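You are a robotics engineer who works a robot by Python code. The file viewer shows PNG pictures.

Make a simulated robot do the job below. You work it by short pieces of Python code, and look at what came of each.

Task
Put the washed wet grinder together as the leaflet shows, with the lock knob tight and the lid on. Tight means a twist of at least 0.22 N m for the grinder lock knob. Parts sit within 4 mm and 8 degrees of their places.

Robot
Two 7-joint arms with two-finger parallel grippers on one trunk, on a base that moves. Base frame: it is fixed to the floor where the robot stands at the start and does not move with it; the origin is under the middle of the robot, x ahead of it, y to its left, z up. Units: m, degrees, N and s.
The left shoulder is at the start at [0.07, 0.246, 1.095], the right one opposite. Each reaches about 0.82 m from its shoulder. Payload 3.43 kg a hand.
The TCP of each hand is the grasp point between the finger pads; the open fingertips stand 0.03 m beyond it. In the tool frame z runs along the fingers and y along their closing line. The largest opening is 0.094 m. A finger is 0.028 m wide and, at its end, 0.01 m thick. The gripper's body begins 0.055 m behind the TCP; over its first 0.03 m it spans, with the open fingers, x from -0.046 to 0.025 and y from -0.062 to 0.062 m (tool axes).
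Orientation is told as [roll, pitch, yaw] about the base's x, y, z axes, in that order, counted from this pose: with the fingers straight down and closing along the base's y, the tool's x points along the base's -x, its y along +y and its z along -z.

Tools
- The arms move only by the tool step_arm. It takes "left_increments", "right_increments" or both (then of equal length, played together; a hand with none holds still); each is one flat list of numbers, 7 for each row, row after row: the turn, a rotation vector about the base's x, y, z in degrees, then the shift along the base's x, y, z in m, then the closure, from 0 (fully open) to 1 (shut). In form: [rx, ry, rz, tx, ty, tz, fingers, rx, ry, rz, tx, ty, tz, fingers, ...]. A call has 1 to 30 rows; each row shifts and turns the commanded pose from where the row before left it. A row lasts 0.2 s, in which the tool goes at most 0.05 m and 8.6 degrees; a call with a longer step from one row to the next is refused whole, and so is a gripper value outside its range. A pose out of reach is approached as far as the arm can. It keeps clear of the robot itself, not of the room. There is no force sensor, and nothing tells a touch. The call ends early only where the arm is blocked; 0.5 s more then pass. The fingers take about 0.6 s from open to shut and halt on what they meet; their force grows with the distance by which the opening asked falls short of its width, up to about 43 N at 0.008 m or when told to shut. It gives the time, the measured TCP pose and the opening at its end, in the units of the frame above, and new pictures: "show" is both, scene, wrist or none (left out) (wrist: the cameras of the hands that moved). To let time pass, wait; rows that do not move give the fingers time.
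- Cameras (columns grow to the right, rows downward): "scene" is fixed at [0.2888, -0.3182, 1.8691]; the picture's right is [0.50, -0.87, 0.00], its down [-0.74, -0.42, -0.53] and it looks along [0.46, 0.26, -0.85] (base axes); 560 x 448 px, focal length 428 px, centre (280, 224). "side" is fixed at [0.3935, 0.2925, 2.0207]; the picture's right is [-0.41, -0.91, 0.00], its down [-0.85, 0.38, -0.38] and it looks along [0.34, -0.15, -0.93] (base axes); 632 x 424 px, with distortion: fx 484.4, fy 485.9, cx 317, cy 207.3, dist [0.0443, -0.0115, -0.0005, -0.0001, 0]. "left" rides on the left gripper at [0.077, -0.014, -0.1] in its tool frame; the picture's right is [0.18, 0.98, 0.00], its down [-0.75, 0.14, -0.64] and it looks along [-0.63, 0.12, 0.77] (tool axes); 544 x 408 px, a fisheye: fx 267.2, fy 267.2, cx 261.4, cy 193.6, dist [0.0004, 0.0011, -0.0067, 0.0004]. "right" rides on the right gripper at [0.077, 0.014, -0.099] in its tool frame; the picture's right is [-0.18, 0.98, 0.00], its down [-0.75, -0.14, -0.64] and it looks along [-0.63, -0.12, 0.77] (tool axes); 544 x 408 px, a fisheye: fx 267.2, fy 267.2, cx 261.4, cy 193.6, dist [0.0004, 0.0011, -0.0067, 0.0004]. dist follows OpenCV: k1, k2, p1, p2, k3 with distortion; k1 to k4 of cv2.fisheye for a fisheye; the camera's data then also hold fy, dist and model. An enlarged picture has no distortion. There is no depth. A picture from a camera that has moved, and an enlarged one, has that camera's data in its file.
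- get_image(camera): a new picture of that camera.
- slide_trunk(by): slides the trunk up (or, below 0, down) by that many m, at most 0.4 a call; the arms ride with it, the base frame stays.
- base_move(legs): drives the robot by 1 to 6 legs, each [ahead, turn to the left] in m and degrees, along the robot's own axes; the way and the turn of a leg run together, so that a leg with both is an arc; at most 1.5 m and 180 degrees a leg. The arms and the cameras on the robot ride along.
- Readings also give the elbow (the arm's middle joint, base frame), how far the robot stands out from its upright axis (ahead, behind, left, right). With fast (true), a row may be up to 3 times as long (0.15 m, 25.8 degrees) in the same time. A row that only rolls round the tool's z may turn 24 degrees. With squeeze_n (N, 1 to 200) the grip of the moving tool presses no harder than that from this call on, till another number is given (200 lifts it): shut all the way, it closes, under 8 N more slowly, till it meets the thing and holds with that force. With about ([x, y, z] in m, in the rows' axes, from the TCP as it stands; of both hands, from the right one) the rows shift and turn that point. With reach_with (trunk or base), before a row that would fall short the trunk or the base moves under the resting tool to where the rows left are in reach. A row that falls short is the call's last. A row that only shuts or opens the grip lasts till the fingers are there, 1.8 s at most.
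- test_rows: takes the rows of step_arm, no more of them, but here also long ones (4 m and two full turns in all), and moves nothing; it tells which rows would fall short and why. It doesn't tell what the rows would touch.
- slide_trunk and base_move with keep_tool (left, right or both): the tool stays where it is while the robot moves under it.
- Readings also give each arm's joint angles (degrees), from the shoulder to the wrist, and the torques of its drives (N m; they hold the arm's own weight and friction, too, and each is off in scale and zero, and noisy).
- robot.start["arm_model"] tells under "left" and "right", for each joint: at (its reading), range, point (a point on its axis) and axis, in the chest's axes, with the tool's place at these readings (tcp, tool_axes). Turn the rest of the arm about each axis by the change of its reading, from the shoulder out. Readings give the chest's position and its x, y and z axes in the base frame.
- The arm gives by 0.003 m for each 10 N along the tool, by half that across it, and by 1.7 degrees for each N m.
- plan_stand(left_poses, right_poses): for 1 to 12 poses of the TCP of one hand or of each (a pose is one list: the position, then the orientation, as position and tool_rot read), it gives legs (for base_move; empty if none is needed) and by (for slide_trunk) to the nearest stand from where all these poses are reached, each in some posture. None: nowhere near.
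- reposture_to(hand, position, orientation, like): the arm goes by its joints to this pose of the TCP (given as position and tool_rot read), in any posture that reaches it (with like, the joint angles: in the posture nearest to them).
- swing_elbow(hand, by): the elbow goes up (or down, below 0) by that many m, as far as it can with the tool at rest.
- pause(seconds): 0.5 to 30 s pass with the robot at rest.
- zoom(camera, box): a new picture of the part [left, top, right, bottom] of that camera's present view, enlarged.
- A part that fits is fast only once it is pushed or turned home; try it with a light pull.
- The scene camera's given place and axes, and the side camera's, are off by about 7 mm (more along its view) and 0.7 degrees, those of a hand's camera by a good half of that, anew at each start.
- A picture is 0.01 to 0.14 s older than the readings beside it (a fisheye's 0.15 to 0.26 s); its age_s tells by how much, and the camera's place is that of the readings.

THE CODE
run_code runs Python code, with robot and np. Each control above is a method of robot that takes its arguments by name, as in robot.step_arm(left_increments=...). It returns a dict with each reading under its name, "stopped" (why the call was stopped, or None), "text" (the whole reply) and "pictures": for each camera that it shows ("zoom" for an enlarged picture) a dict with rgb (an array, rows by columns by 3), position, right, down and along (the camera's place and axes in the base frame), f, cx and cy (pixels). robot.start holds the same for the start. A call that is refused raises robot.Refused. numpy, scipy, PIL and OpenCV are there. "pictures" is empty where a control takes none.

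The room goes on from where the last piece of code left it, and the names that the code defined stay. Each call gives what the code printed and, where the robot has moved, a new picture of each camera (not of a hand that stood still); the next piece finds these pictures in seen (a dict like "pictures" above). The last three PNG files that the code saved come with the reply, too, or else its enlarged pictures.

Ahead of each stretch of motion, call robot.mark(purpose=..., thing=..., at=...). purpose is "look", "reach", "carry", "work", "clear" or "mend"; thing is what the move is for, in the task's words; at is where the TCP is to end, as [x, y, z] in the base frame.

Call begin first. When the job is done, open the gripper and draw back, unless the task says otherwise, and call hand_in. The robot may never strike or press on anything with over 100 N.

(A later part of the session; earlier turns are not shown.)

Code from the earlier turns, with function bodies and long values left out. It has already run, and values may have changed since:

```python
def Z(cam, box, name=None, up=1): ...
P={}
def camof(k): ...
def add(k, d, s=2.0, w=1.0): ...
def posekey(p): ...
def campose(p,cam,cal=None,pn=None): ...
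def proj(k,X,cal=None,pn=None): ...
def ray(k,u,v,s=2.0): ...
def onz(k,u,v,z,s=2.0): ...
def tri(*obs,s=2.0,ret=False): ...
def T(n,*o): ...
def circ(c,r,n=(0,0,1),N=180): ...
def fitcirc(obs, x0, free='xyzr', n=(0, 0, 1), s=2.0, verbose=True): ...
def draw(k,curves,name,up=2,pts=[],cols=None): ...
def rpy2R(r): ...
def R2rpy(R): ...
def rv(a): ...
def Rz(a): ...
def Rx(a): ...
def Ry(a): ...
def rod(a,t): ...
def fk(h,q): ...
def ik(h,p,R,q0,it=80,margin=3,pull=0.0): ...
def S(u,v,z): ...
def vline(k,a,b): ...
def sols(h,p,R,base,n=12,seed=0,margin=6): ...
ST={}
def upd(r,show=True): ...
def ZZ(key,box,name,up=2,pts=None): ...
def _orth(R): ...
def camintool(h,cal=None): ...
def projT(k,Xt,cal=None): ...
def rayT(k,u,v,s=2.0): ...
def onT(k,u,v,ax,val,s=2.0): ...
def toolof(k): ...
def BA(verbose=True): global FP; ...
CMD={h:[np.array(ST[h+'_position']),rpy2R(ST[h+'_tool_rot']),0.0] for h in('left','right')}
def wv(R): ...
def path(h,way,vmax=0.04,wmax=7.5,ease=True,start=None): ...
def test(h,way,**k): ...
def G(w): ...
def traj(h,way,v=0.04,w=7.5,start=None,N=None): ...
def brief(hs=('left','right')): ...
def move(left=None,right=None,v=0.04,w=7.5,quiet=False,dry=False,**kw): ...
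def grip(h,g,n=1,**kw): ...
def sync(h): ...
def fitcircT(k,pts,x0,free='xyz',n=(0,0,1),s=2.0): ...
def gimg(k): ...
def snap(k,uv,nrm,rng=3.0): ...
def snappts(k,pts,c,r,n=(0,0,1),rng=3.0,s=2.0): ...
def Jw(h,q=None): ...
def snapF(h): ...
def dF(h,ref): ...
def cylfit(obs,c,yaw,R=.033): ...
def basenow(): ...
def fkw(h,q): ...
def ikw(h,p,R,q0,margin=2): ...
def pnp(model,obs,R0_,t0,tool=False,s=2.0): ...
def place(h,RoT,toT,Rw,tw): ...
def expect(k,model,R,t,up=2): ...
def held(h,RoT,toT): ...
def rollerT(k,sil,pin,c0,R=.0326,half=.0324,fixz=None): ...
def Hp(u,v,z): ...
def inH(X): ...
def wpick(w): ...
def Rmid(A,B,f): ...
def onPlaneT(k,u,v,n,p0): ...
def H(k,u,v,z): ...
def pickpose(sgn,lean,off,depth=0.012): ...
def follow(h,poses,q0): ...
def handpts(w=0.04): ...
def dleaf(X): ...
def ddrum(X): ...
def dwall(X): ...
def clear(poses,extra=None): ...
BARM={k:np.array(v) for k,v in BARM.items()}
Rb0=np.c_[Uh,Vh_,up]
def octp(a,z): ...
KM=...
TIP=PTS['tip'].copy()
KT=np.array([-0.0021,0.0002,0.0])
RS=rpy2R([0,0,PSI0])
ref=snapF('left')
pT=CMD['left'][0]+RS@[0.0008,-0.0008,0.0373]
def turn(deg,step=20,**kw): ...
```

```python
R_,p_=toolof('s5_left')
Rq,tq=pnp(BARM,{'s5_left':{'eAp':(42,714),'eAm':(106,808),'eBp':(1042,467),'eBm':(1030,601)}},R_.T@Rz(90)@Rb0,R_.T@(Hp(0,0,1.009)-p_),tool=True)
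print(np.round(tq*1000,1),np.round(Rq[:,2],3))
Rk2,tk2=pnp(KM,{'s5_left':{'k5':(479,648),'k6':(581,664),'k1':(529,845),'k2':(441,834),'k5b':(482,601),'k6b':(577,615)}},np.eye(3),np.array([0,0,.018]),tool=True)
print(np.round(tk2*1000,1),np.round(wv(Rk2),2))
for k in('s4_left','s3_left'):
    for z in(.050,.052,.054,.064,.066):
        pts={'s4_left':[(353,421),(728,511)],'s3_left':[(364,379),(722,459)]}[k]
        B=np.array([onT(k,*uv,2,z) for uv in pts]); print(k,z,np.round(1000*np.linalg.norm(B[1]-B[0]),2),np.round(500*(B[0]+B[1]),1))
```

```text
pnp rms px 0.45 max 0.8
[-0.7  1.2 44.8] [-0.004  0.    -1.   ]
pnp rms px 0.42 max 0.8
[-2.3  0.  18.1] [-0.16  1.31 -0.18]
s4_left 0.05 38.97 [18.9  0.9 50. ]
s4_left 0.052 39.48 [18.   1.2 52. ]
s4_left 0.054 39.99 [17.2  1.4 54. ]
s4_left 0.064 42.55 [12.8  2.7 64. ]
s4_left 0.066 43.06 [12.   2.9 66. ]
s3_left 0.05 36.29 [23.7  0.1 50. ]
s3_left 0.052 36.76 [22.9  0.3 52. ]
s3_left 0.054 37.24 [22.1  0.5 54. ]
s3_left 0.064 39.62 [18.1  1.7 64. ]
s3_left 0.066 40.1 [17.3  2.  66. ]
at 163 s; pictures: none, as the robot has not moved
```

```python
r=turn(120)
if ST['left_joint torques'][6]>-0.45 and ST['left_width']<0.037:
    r=turn(40)
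ZZ('s6_left',[150,20,390,260],'a.png',pts=['gFL','gFR','gNL','gNR'])
ZZ('s6_scene',[315,160,375,220],'b.png',pts=['tip','gFL','gFR','gNL','gNR'])
print(ST["left joints allow a turn about the tool's z of"])
```

```text
left pos [0.9013, -0.1436, 1.055] rot [0.0, -0.2, -151.8] w 0.0365 | meas-cmd mm [-0.5  0.5  3.8] deg [-0.1  0.2  0.2]
   q [99.2, -2.2, 76.3, 56.8, -43.3, -100.6, -57.0] tau [19.74, 2.85, 5.84, -2.36, -0.06, -0.32, -0.27] elbow [0.7278, 0.1422, 1.2716]
clock 164.8 chest [0.3516, -0.021, 1.2358] stopped None
left pos [0.9005, -0.1455, 1.0543] rot [-0.2, -0.1, 168.2] w 0.0365 | meas-cmd mm [-1.7  0.   3.1] deg [0.2 0.1 0.2]
   q [94.8, -1.9, 84.0, 56.2, -48.8, -106.2, -93.7] tau [19.32, 1.05, 5.82, -1.83, -0.1, -0.27, -0.23] elbow [0.7314, 0.1433, 1.2563]
clock 165.8 chest [0.3507, -0.0207, 1.2353] stopped None
s6_left {'gFL': (404, 532), 'gFR': (639, 551), 'gNL': (400, 727), 'gNR': (604, 740)}
s6_scene {'tip': (546, 491), 'gFL': (489, 444), 'gFR': (696, 559), 'gNL': (362, 602), 'gNR': (571, 722)}
[90.0, -290.0]
at 166 s; pictures: scene, left, side, a.png, b.png
```

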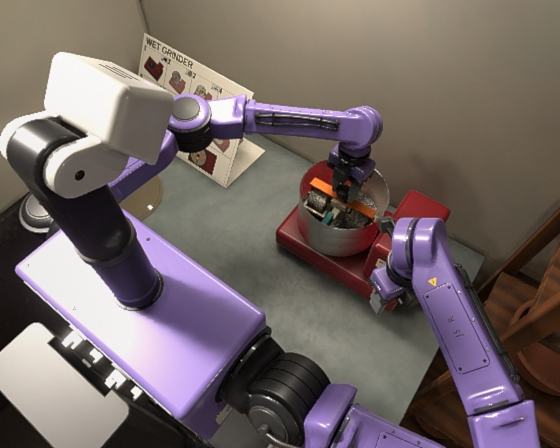

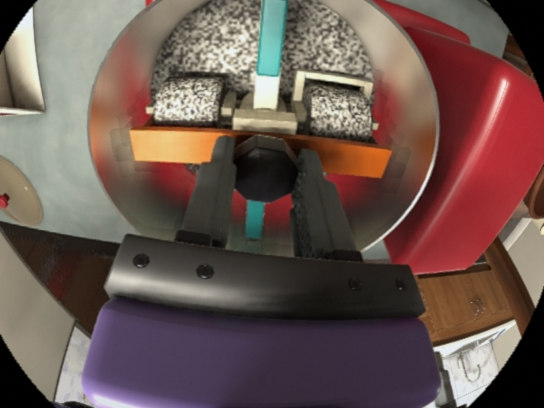

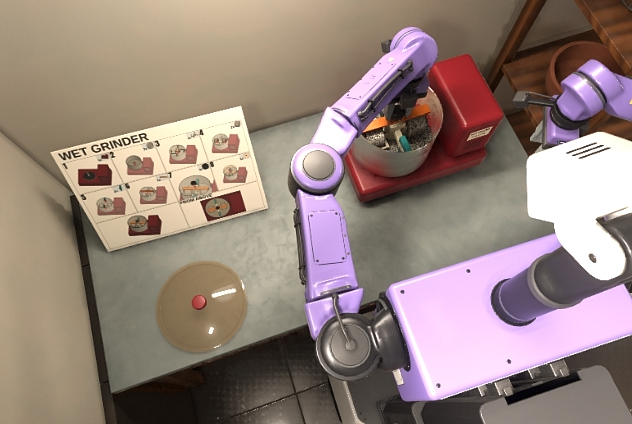

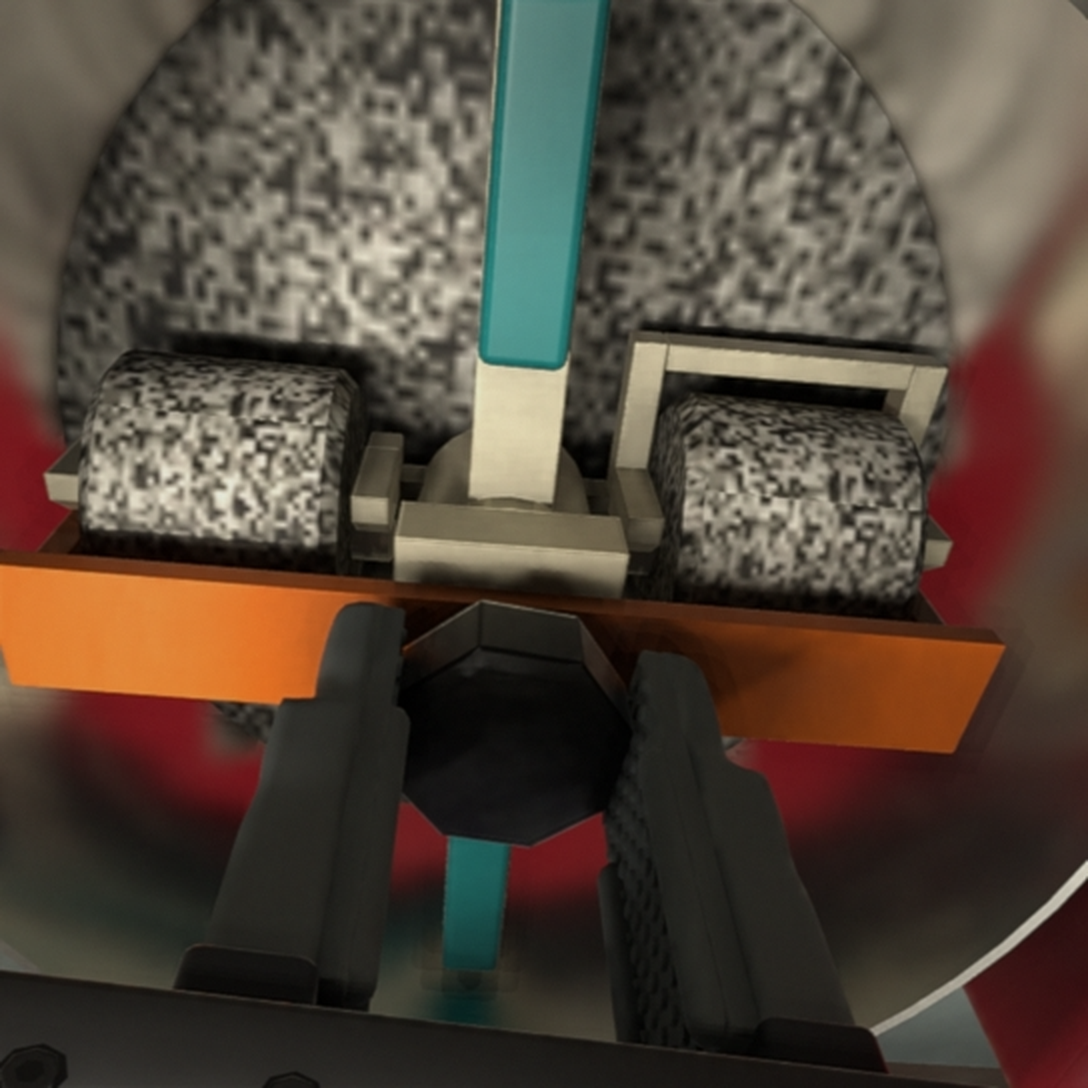

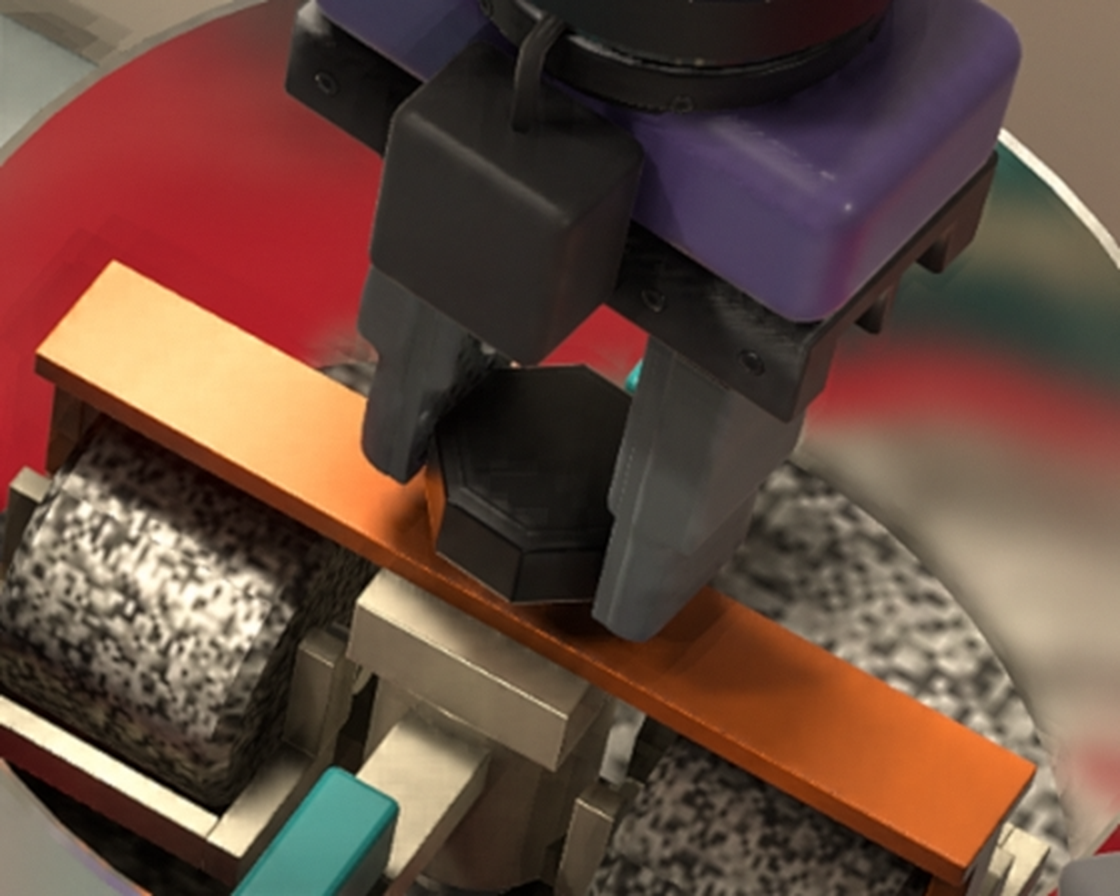

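```python
R_,p_=toolof('s6_left')
Rq,tq=pnp({**BARM,'bA':np.array([.02,.02,-.006]),'bB':np.array([-.02,.02,-.006])},{'s6_left':{'eAm':(1003,645),'eAp':(954,752),'eBp':(11,684)}},R_.T@Rz(90)@Rb0,R_.T@(Hp(0,0,1.009)-p_),tool=True)
print(np.round(tq*1000,1),np.round(Rq[:,2],3))
for k,pts in(('s5_left',[(42,714),(1030,601)]),('s5_left',[(106,808),(1042,467)]),('s6_left',[(1003,645),(11,684)])):
    for z in(.043,.044,.045,.046):
        B=np.array([onT(k,*uv,2,z) for uv in pts]); print(k,z,np.round(1000*np.linalg.norm(B[1]-B[0]),2),np.round(500*(B[0]+B[1]),1))
print(np.hypot(176,24))
# knob's lower corners in the scene pictures: radius from the stud tells the height
for k,pts in(('s5_scene',[(422,514),(473,582)]),('s6_scene',[(435,553),(513,602)]),('s4_scene',[(626,587)])):
    for z in(1.020,1.022,1.024):
        print(k,z,[np.round(1000*np.linalg.norm(onz(k,*uv,z)[:2]-TIP[:2]),1) for uv in pts])
```

```text
pnp rms px 0.0 max 0.0
[ -1.3 -13.   38.9] [-0.262 -0.125 -0.957]
s5_left 0.043 175.4 [ 0.4  1.1 43. ]
s5_left 0.044 176.61 [-0.2  1.3 44. ]
s5_left 0.045 177.81 [-0.8  1.4 45. ]
s5_left 0.046 179.02 [-1.3  1.5 46. ]
s5_left 0.043 175.44 [ 0.4  0.9 43. ]
s5_left 0.044 176.65 [-0.2  1.  44. ]
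s5_left 0.045 177.85 [-0.8  1.1 45. ]
s5_left 0.046 179.06 [-1.3  1.3 46. ]
s6_left 0.043 176.0 [-1.1 -1.3 43. ]
s6_left 0.044 177.21 [-1.7 -1.2 44. ]
s6_left 0.045 178.42 [-2.2 -1.  45. ]
s6_left 0.046 179.63 [-2.8 -0.9 46. ]
177.62882648939615
s5_scene 1.02 [np.float64(19.2), np.float64(17.4)]
s5_scene 1.022 [np.float64(19.5), np.float64(18.7)]
s5_scene 1.024 [np.float64(20.0), np.float64(20.0)]
s6_scene 1.02 [np.float64(19.0), np.float64(17.6)]
s6_scene 1.022 [np.float64(19.8), np.float64(19.1)]
s6_scene 1.024 [np.float64(20.8), np.float64(20.5)]
s4_scene 1.02 [np.float64(18.7)]
s4_scene 1.022 [np.float64(19.5)]
s4_scene 1.024 [np.float64(20.3)]
at 166 s; pictures: none, as the robot has not moved
```

```python
r=turn(40)
if ST['left_joint torques'][6]>-0.45 and ST['left_width']<0.037:
    r=turn(35)
print(ST["left joints allow a turn about the tool's z of"])
```

```text
left pos [0.9, -0.1457, 1.0554] rot [-0.1, 0.0, 128.3] w 0.0365 | meas-cmd mm [-1.5  1.1  4.2] deg [ 0.1 -0.1  0.3]
   q [90.7, -1.6, 90.4, 56.6, -53.9, -110.5, -131.0] tau [19.56, 0.77, 5.77, -0.38, 0.11, -0.09, -0.33] elbow [0.7306, 0.1432, 1.2401]
clock 166.7 chest [0.3516, -0.0213, 1.2353] stopped None
left pos [0.8997, -0.146, 1.0547] rot [0.0, -0.1, 93.3] w 0.0365 | meas-cmd mm [-0.7  1.4  3.5] deg [0.1 0.  0.3]
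   q [88.7, -1.7, 94.5, 56.8, -56.0, -113.9, -164.2] tau [19.7, -0.79, 6.64, 0.17, 0.03, -0.11, -0.31] elbow [0.7317, 0.1443, 1.2281]
clock 167.5 chest [0.3511, -0.0216, 1.2315] stopped None
[10.0, -360.0]
at 168 s; pictures: scene, left, side
```

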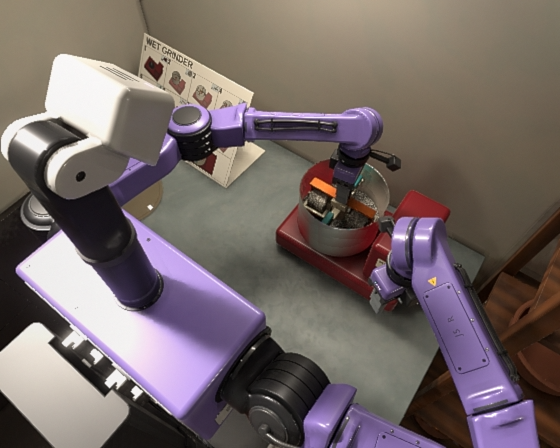

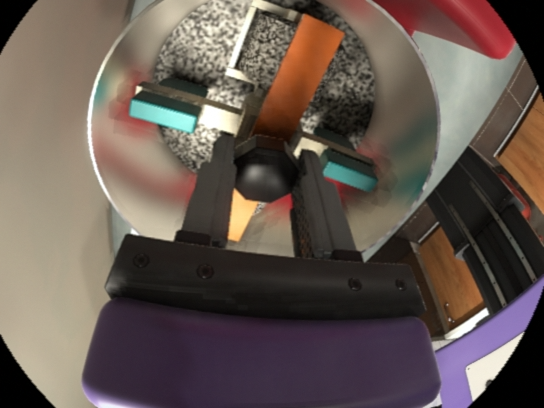

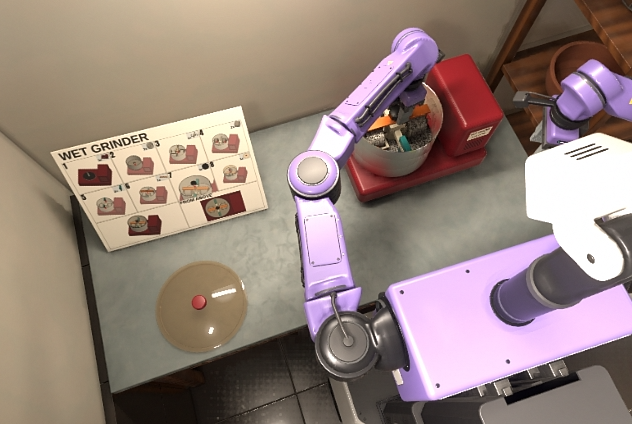

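```python
ZZ('s7_left',[190,60,350,220],'a.png',pts=['gFR','gNR'])
ZZ('s7_scene',[315,160,375,220],'b.png',pts=[])
ZZ('s7b_left',[110,0,400,260],'c.png',pts=[])
```

```text
s7_left {'gFR': (370, 396), 'gNR': (742, 521)}
s7_scene {}
s7b_left {}
at 168 s; pictures: a.png, b.png, c.png
```

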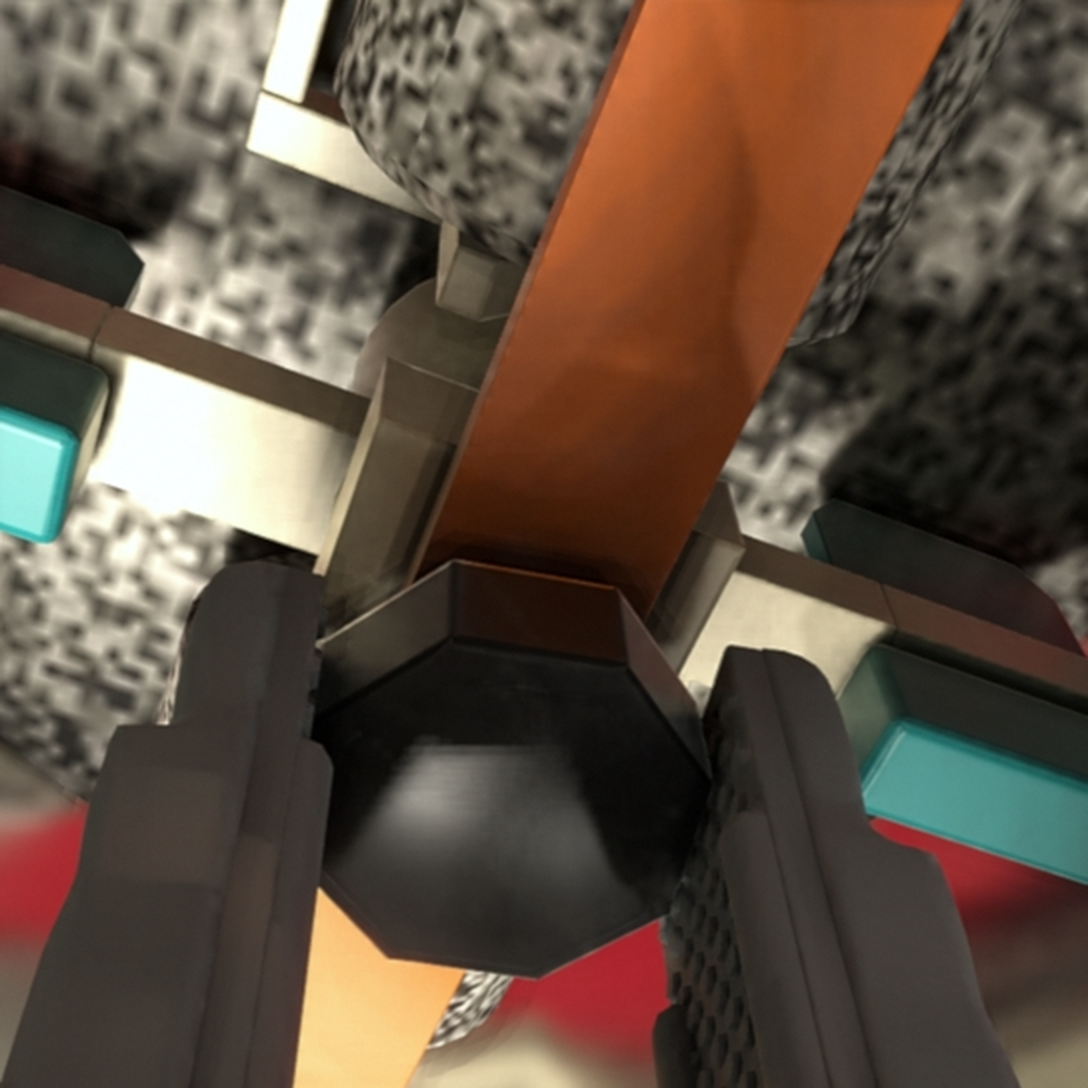

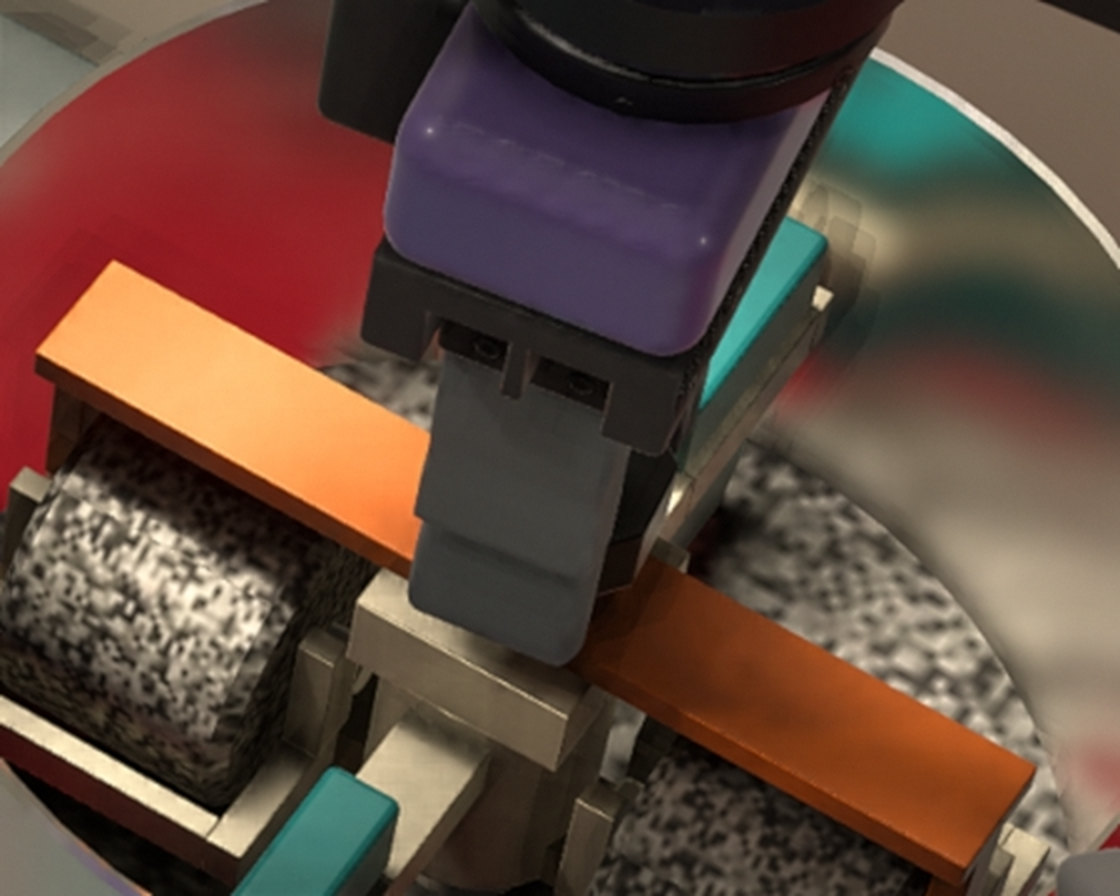

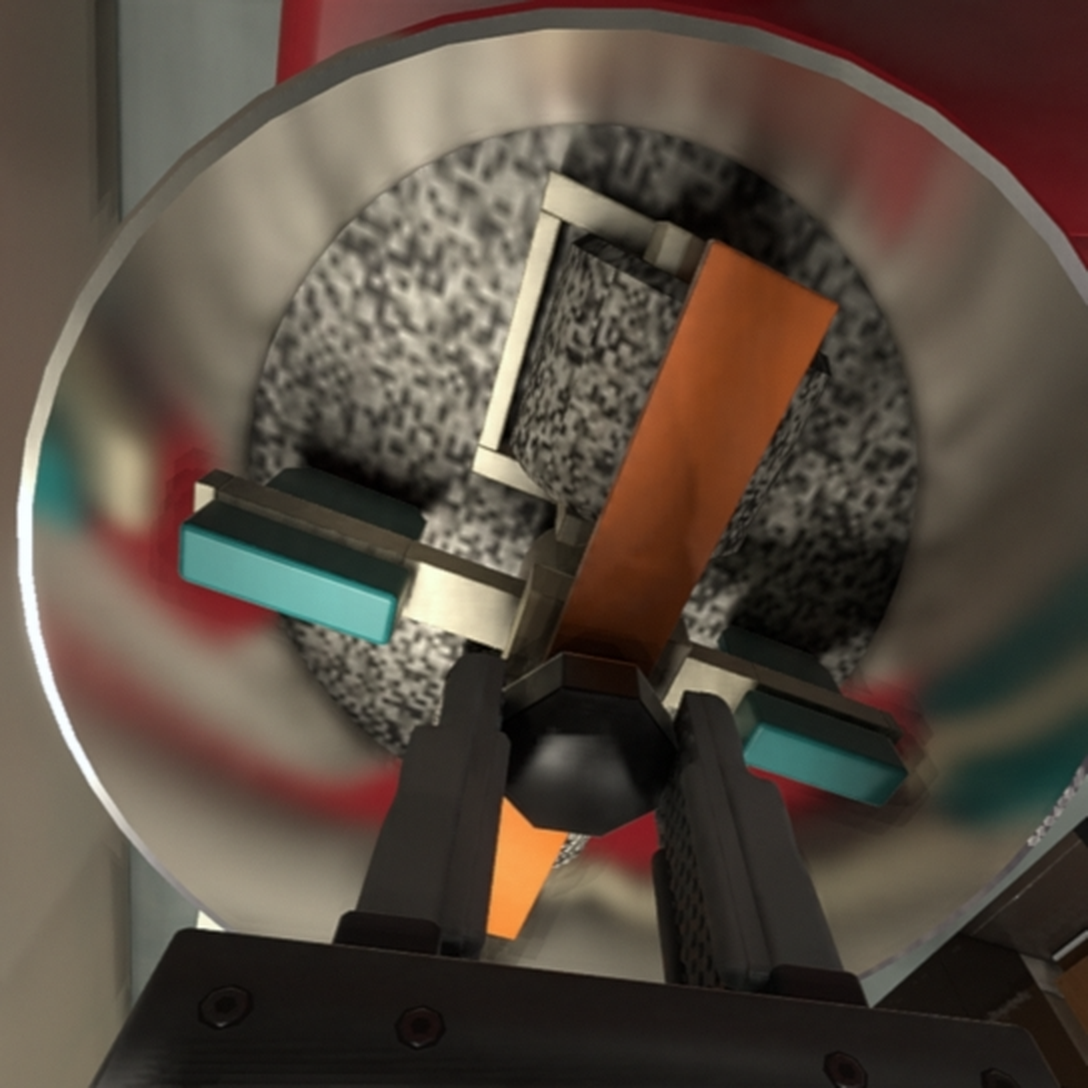

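```python
for k,pts in(('s4_left',[(52,590),(880,765)]),('s7_left',[(52,541),(865,812)]),('s4_left',[(216,182),(832,457)]),('s7_left',[(247,147),(817,502)])):
    for z in(.053,.054):
        B=np.array([onT(k,*uv,2,z) for uv in pts]); print(k,z,np.round(1000*np.linalg.norm(B[1]-B[0]),2),np.round(500*(B[0]+B[1]),1))
for k,pts in(('s4_scene',[(626,587)]),('s7_scene',[(633,583)])):
    for z in(1.022,1.023,1.024):
        X=onz(k,*pts[0],z)[:2]-TIP[:2]; print(k,z,np.round(1000*np.linalg.norm(X),2),np.round(np.degrees(np.arctan2(X[1],X[0])),1))
import cv2
def reg(k1,k2,z,dyaw):
    # warp both pictures onto the plane z (tool frame), and fit a similarity on the wipers' tops
    out=[]
    for k,a in((k1,0),(k2,dyaw)):
        g=np.linspace(-.11,.11,880); X,Y=np.meshgrid(g,g); Q=np.stack([X,Y,np.zeros_like(X)],-1)@Rz(a).T+[KT[0],KT[1],z]
        uv=projT(k,Q.reshape(-1,3)).reshape(880,880,2).astype(np.float32)
        out.append(cv2.remap(np.ascontiguousarray(P[k]['rgb']),uv[...,0],uv[...,1],cv2.INTER_CUBIC))
    return out
A,B=reg('s4_left','s7_left',0.053,5.4)
from PIL import Image
Image.fromarray(np.hstack([A[100:780,250:650],B[100:780,250:650],(A[100:780,250:650]//2+(255-B[100:780,250:650])//2)]).astype(np.uint8)).save('d.png')
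```

```text
s4_left 0.053 95.57 [-8.5 -0.1 53. ]
s4_left 0.054 96.18 [-9.1  0.1 54. ]
s7_left 0.053 97.71 [-9.   0.2 53. ]
s7_left 0.054 98.34 [-9.6  0.3 54. ]
s4_left 0.053 65.42 [31.4 -2.  53. ]
s4_left 0.054 65.84 [31.1 -1.9 54. ]
s7_left 0.053 65.54 [30.7 -0.8 53. ]
s7_left 0.054 65.96 [30.3 -0.7 54. ]
s4_scene 1.022 19.47 -110.3
s4_scene 1.023 19.9 -112.0
s4_scene 1.024 20.34 -113.7
s7_scene 1.022 19.67 -106.1
s7_scene 1.023 20.05 -107.9
s7_scene 1.024 20.45 -109.7
at 168 s; pictures: d.png
```

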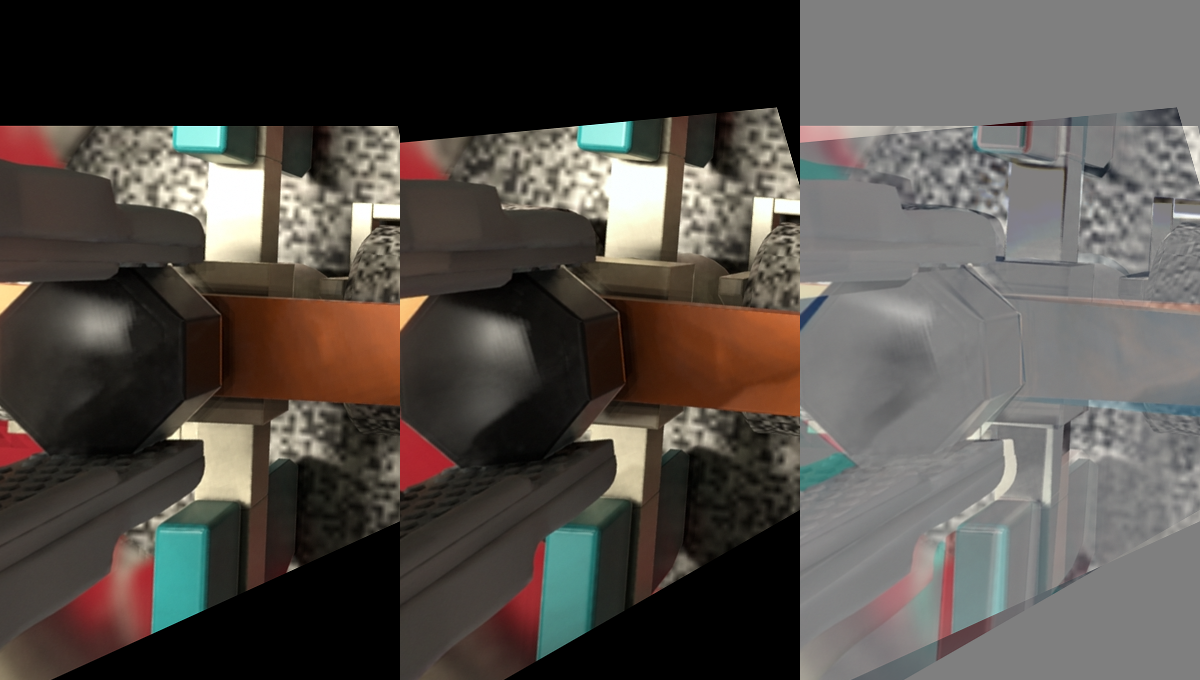

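```python
ref2=snapF('left')
p=CMD['left'][0].copy(); p[2]=1.0575
r=move(left=[dict(p=p,n=2)]); dF('left',ref2)
ZZ('s8_scene',[315,160,375,220],'b.png',pts=[])
```

```text
>> ["left joints allow a turn about the tool's z of: [10.0, -360.0]"]
left pos [0.8998, -0.1461, 1.0547] rot [0.0, -0.1, 93.0] w 0.0365 | meas-cmd mm [-0.6  1.3 -2.8] deg [ 0.1  0.  -0. ]
   q [88.9, -1.6, 94.3, 57.2, -55.7, -113.9, -164.0] tau [29.03, 0.84, 10.26, -0.2, -0.09, 0.05, -0.21] elbow [0.7331, 0.1464, 1.2272]
clock 168.2 chest [0.3534, -0.0205, 1.2313] stopped None
   dtau [ 9.33  1.63  3.62 -0.37 -0.12  0.16  0.1 ] ext force change [ -1.9   0.6 -14.6]
s8_scene {}
at 168 s; pictures: scene, side, b.png
```

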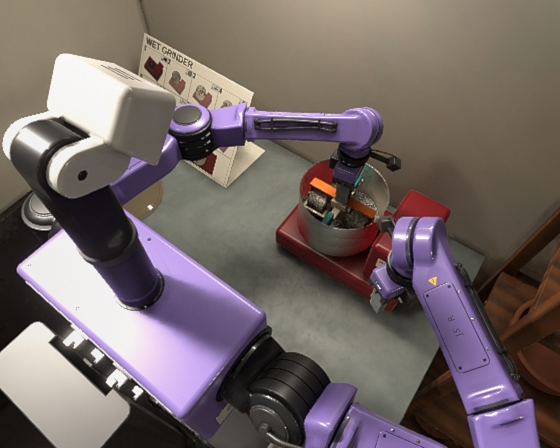

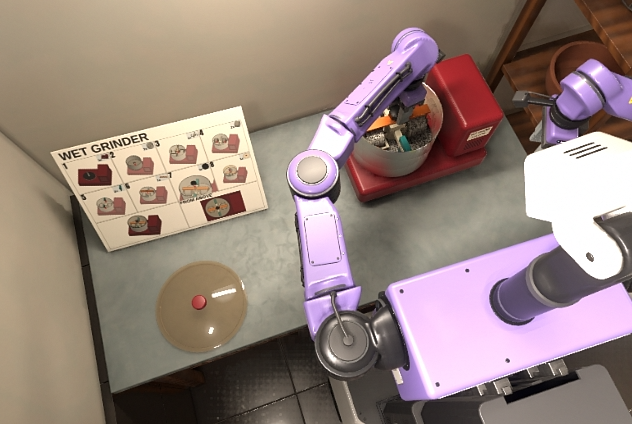

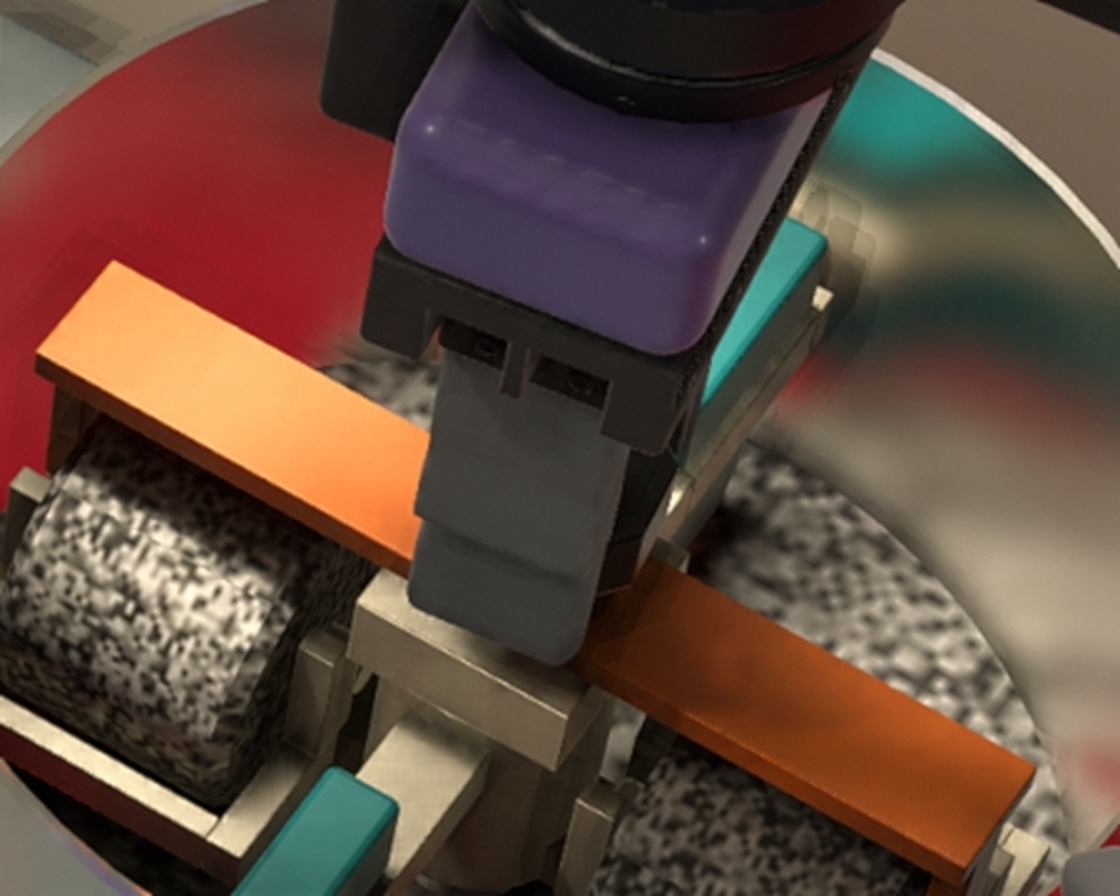

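```python
p=CMD['left'][0].copy(); p[2]=1.0538
r=move(left=[dict(p=p,g=G(.054),n=2)],quiet=True)
ab=CMD['left'][1]@KT
t=robot.test_rows(left_increments=[0,0,24,0,0,0,G(.054)]*15); print(t['text'])
back=360 if t['text'].startswith('every row') else 315
r=turn(-back,step=24)
ZZ('s9_left',[190,60,350,220],'a.png',pts=[])
```

```text
>> ["left joints allow a turn about the tool's z of: [10.0, -360.0]"]
every row is in reach
left pos [0.9002, -0.1477, 1.0532] rot [0.0, 0.3, 93.5] w 0.0538 | meas-cmd mm [-0.2 -0.3 -0.6] deg [-0.3 -0.   0.5]
   q [122.3, -19.1, 31.1, 57.0, 3.7, -77.6, 162.1] tau [23.25, 7.85, 2.24, -8.74, 0.03, -0.07, -0.17] elbow [0.6754, 0.0806, 1.3516]
clock 172.7 chest [0.3519, -0.022, 1.2332] stopped None
s9_left {}
at 173 s; pictures: scene, left, side, a.png
```

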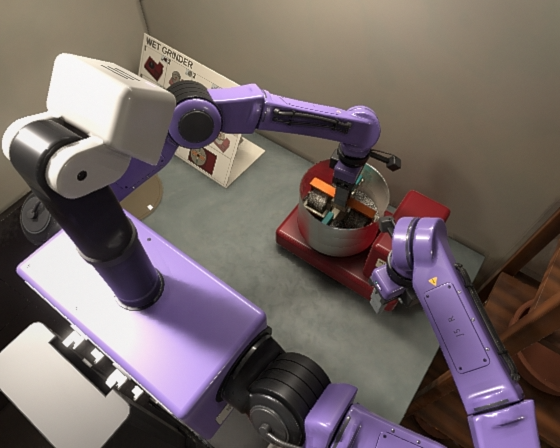

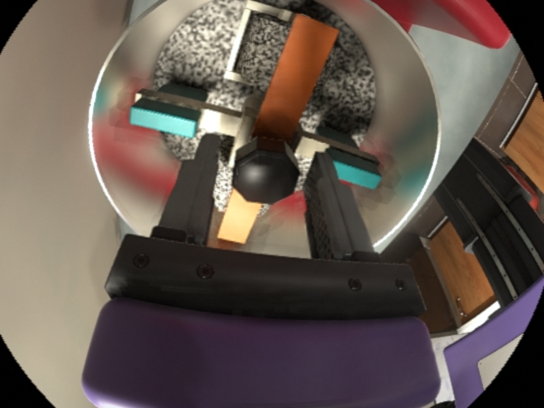

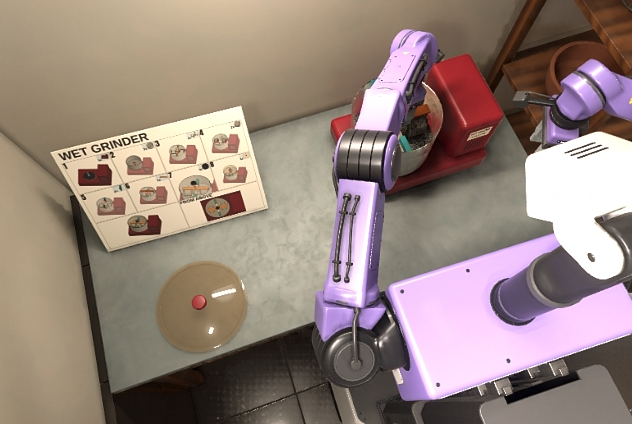

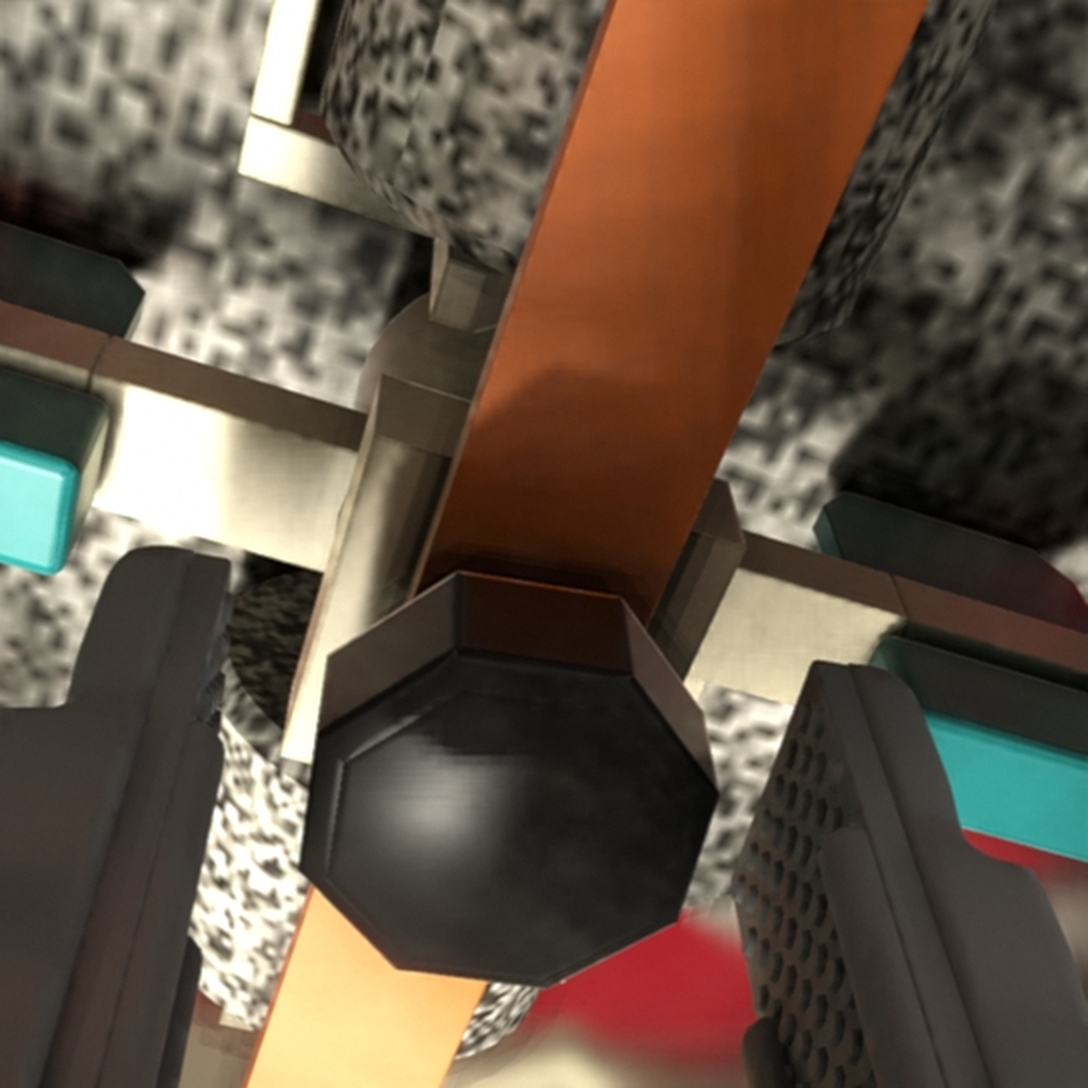

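```python
Rk2,tk2=pnp(KM,{'s9_left':{'k5':(457,648),'k6':(632,673),'k1':(552,986),'k2':(398,969),'k5b':(458,572),'k6b':(620,596)}},np.eye(3),np.array([0,0,.018]),tool=True)
print(np.round(tk2*1000,1),np.round(wv(Rk2),2))
KT=np.array([tk2[0],0,0]); 
p=CMD['left'][0]+CMD['left'][1]@[0,tk2[1],0]
r=move(left=[dict(p=p,g=G(.042),n=1),dict(g=1.0,n=1)],quiet=True)
if ST['left_width']>0.0372: grip('left',1.0)
brief(['left'])
tot=0
for a in(120,80,80,40,35):
    r=turn(a,step=24); tot+=a
    if ST['left_joint torques'][6]<-0.42 or ST['left_width']>0.0372 or r['stopped']: break
print(tot,ST["left joints allow a turn about the tool's z of"])
ZZ('s10_left',[150,20,390,260],'a.png',pts=[])
ZZ('s10_scene',[315,160,375,220],'b.png',pts=[])
```

```text
pnp rms px 0.42 max 1.0
[-3.   1.2 17.8] [ 0.3  -0.41 -1.41]
>> ["left joints allow a turn about the tool's z of: [360.0, -10.0]"]
left pos [0.899, -0.1464, 1.0533] rot [-0.1, 0.2, 93.0] w 0.0368 | meas-cmd mm [-0.2  1.1 -0.5] deg [-0.2 -0.1  0. ]
   q [122.5, -19.2, 31.2, 57.3, 3.5, -77.4, 161.8] tau [21.73, 5.96, 3.28, -9.17, 0.42, -0.18, -0.17] elbow [0.6762, 0.0784, 1.3563]
clock 174.3 chest [0.3522, -0.0215, 1.2332] stopped None
left pos [0.8974, -0.1436, 1.0526] rot [-0.1, -0.2, -27.0] w 0.0368 | meas-cmd mm [ 1.  -0.5 -1.2] deg [-0.2 -0.1 -0. ]
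   q [112.6, -7.2, 54.0, 59.3, -24.3, -85.4, 56.9] tau [22.8, 3.78, 5.94, -4.92, 0.49, -0.65, -0.31] elbow [0.7123, 0.1252, 1.3307]
clock 175.8 chest [0.3528, -0.0213, 1.2349] stopped None
left pos [0.8997, -0.1433, 1.0538] rot [-0.1, -0.1, -106.9] w 0.0368 | meas-cmd mm [-0.2 -1.7  0. ] deg [-0.1  0.1  0.1]
   q [103.8, -2.6, 69.7, 58.3, -37.9, -95.8, -14.6] tau [24.28, 3.26, 6.84, -4.88, 0.11, -0.71, -0.31] elbow [0.7261, 0.1421, 1.2884]
clock 177.1 chest [0.3514, -0.0223, 1.2305] stopped None
left pos [0.9006, -0.1448, 1.0518] rot [0.0, -0.2, 172.9] w 0.0368 | meas-cmd mm [-1.4  0.  -2. ] deg [ 0.   0.2 -0.1]
   q [94.3, -1.6, 84.9, 56.6, -49.4, -106.9, -88.5] tau [27.25, 4.37, 8.22, -2.69, -0.32, -0.43, -0.31] elbow [0.7311, 0.1474, 1.2529]
clock 178.4 chest [0.3515, -0.0204, 1.2314] stopped None
left pos [0.9002, -0.1463, 1.0527] rot [-0.2, 0.1, 132.9] w 0.0368 | meas-cmd mm [-0.8  0.4 -1.1] deg [ 0.1 -0.2 -0.1]
   q [92.1, -1.6, 88.5, 56.7, -52.3, -109.4, -126.8] tau [26.06, 0.96, 9.14, -1.16, -0.15, -0.16, -0.29] elbow [0.7304, 0.1446, 1.2422]
clock 179.4 chest [0.3515, -0.0199, 1.2316] stopped None
left pos [0.8991, -0.1475, 1.0523] rot [-0.1, -0.1, 98.1] w 0.0368 | meas-cmd mm [-0.3 -0.1 -1.5] deg [ 0.1 -0.1  0.1]
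   q [90.1, -1.4, 92.8, 57.4, -54.6, -112.9, -159.4] tau [26.59, -0.06, 9.66, -0.32, 0.33, -0.06, -0.28] elbow [0.7308, 0.1446, 1.2286]
clock 180.2 chest [0.3523, -0.0207, 1.2277] stopped None
355 [20.0, -360.0]
s10_left {}
s10_scene {}
at 180 s; pictures: scene, left, side, a.png, b.png
```

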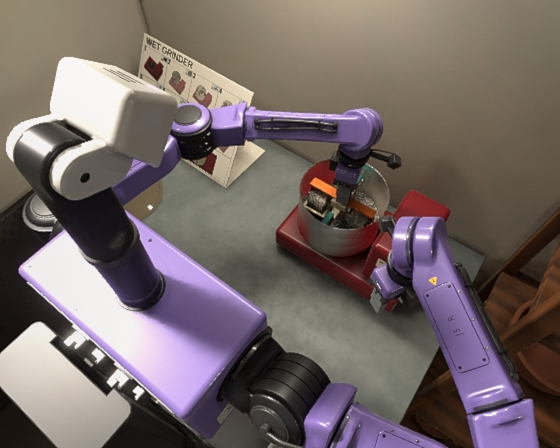

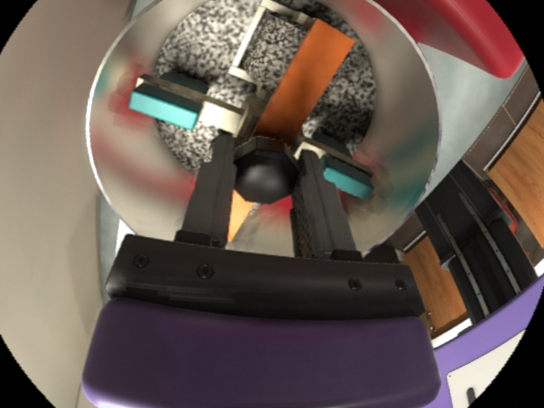

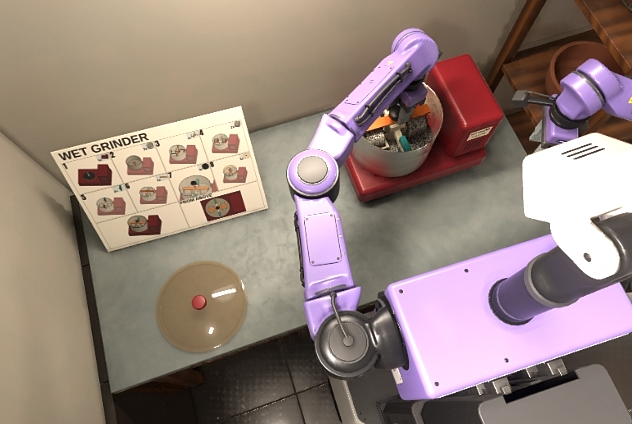

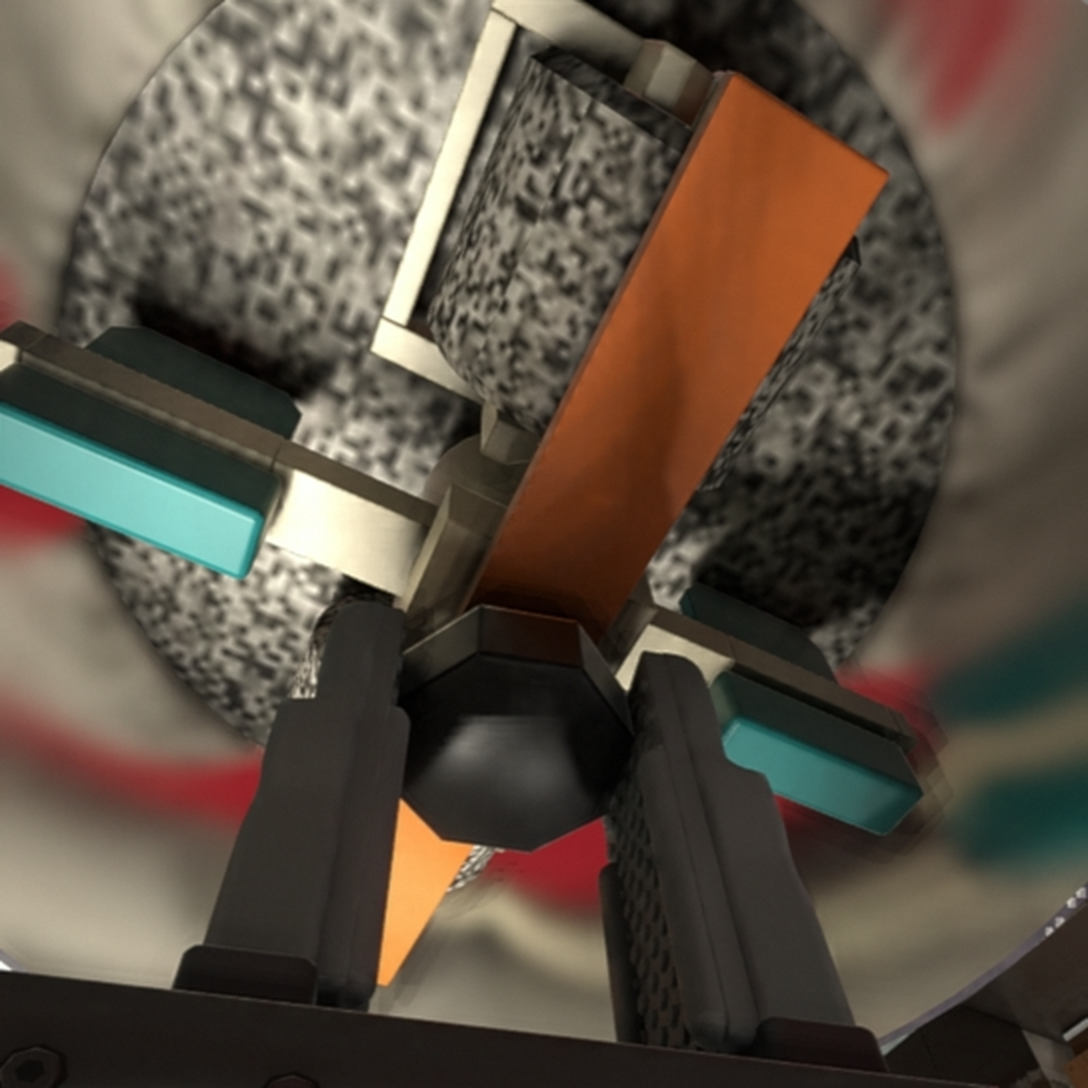

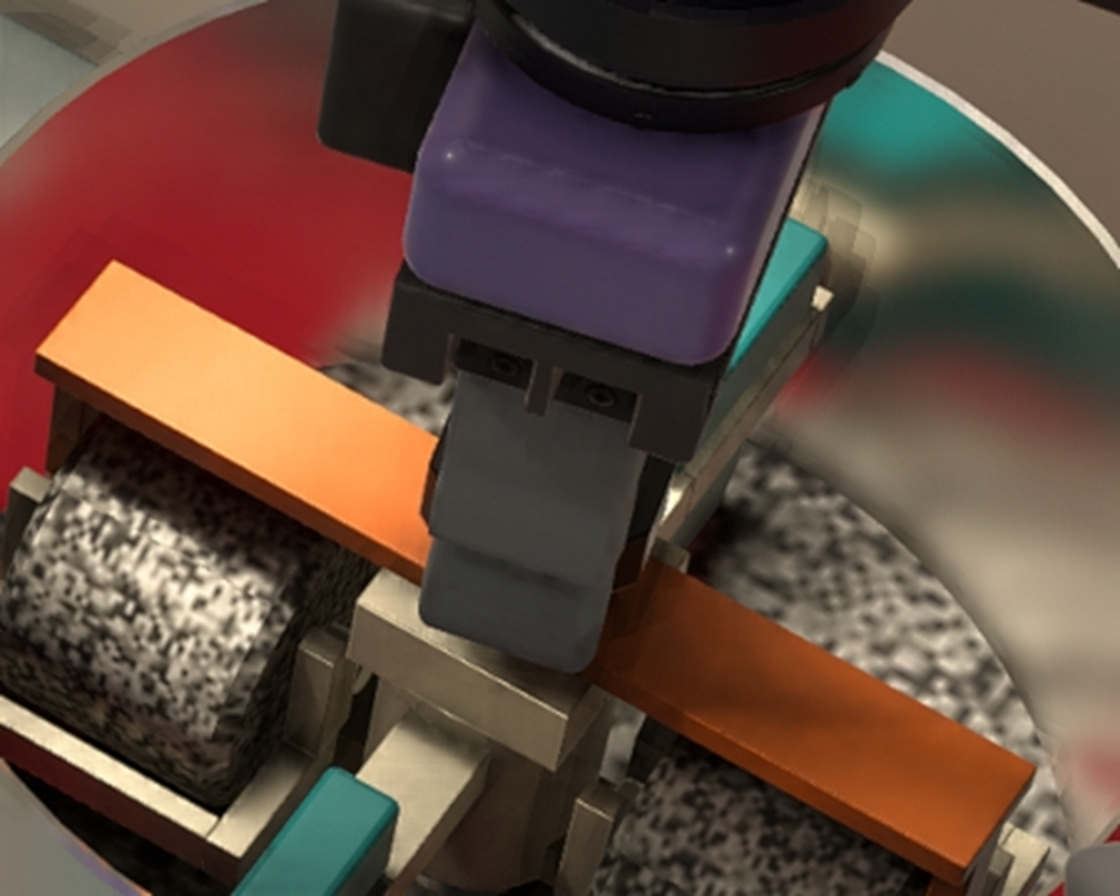

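```python
for z in(.041,.042,.043,.044):
    B=np.array([onT('s10_left',*uv,2,z) for uv in[(735,73),(888,177),(388,985)]]); print(z,np.round(1000*np.linalg.norm(B[1]-B[0]),2),np.round(1000*np.linalg.norm(B[2]-B[1]),2),np.round(500*(B[0]+B[2]),1))
Rk2,tk2=pnp(KM,{'s10_left':{'k5':(479,652),'k6':(583,667),'k1':(534,850),'k2':(444,840),'k5b':(482,605),'k6b':(578,620)}},np.eye(3),np.array([0,0,.018]),tool=True)
print(np.round(tk2*1000,1),np.round(wv(Rk2),2))
for z in(1.020,1.021,1.022,1.023):
    X=onz('s10_scene',636,583,z)[:2]-TIP[:2]; print(z,np.round(1000*np.linalg.norm(X),2),np.round(np.degrees(np.arctan2(X[1],X[0])),1))
```

```text
0.041 23.47 174.16 [-1.9 -0.  41. ]
0.042 23.63 175.37 [-2.5  0.1 42. ]
0.043 23.8 176.59 [-3.1  0.2 43. ]
0.044 23.96 177.8 [-3.7  0.4 44. ]
pnp rms px 0.27 max 0.5
[-2.4  0.4 17. ] [-0.37  0.73 -1.08]
1.02 19.33 -101.2
1.021 19.66 -103.2
1.022 20.01 -105.1
1.023 20.38 -106.9
at 180 s; pictures: none, as the robot has not moved
```

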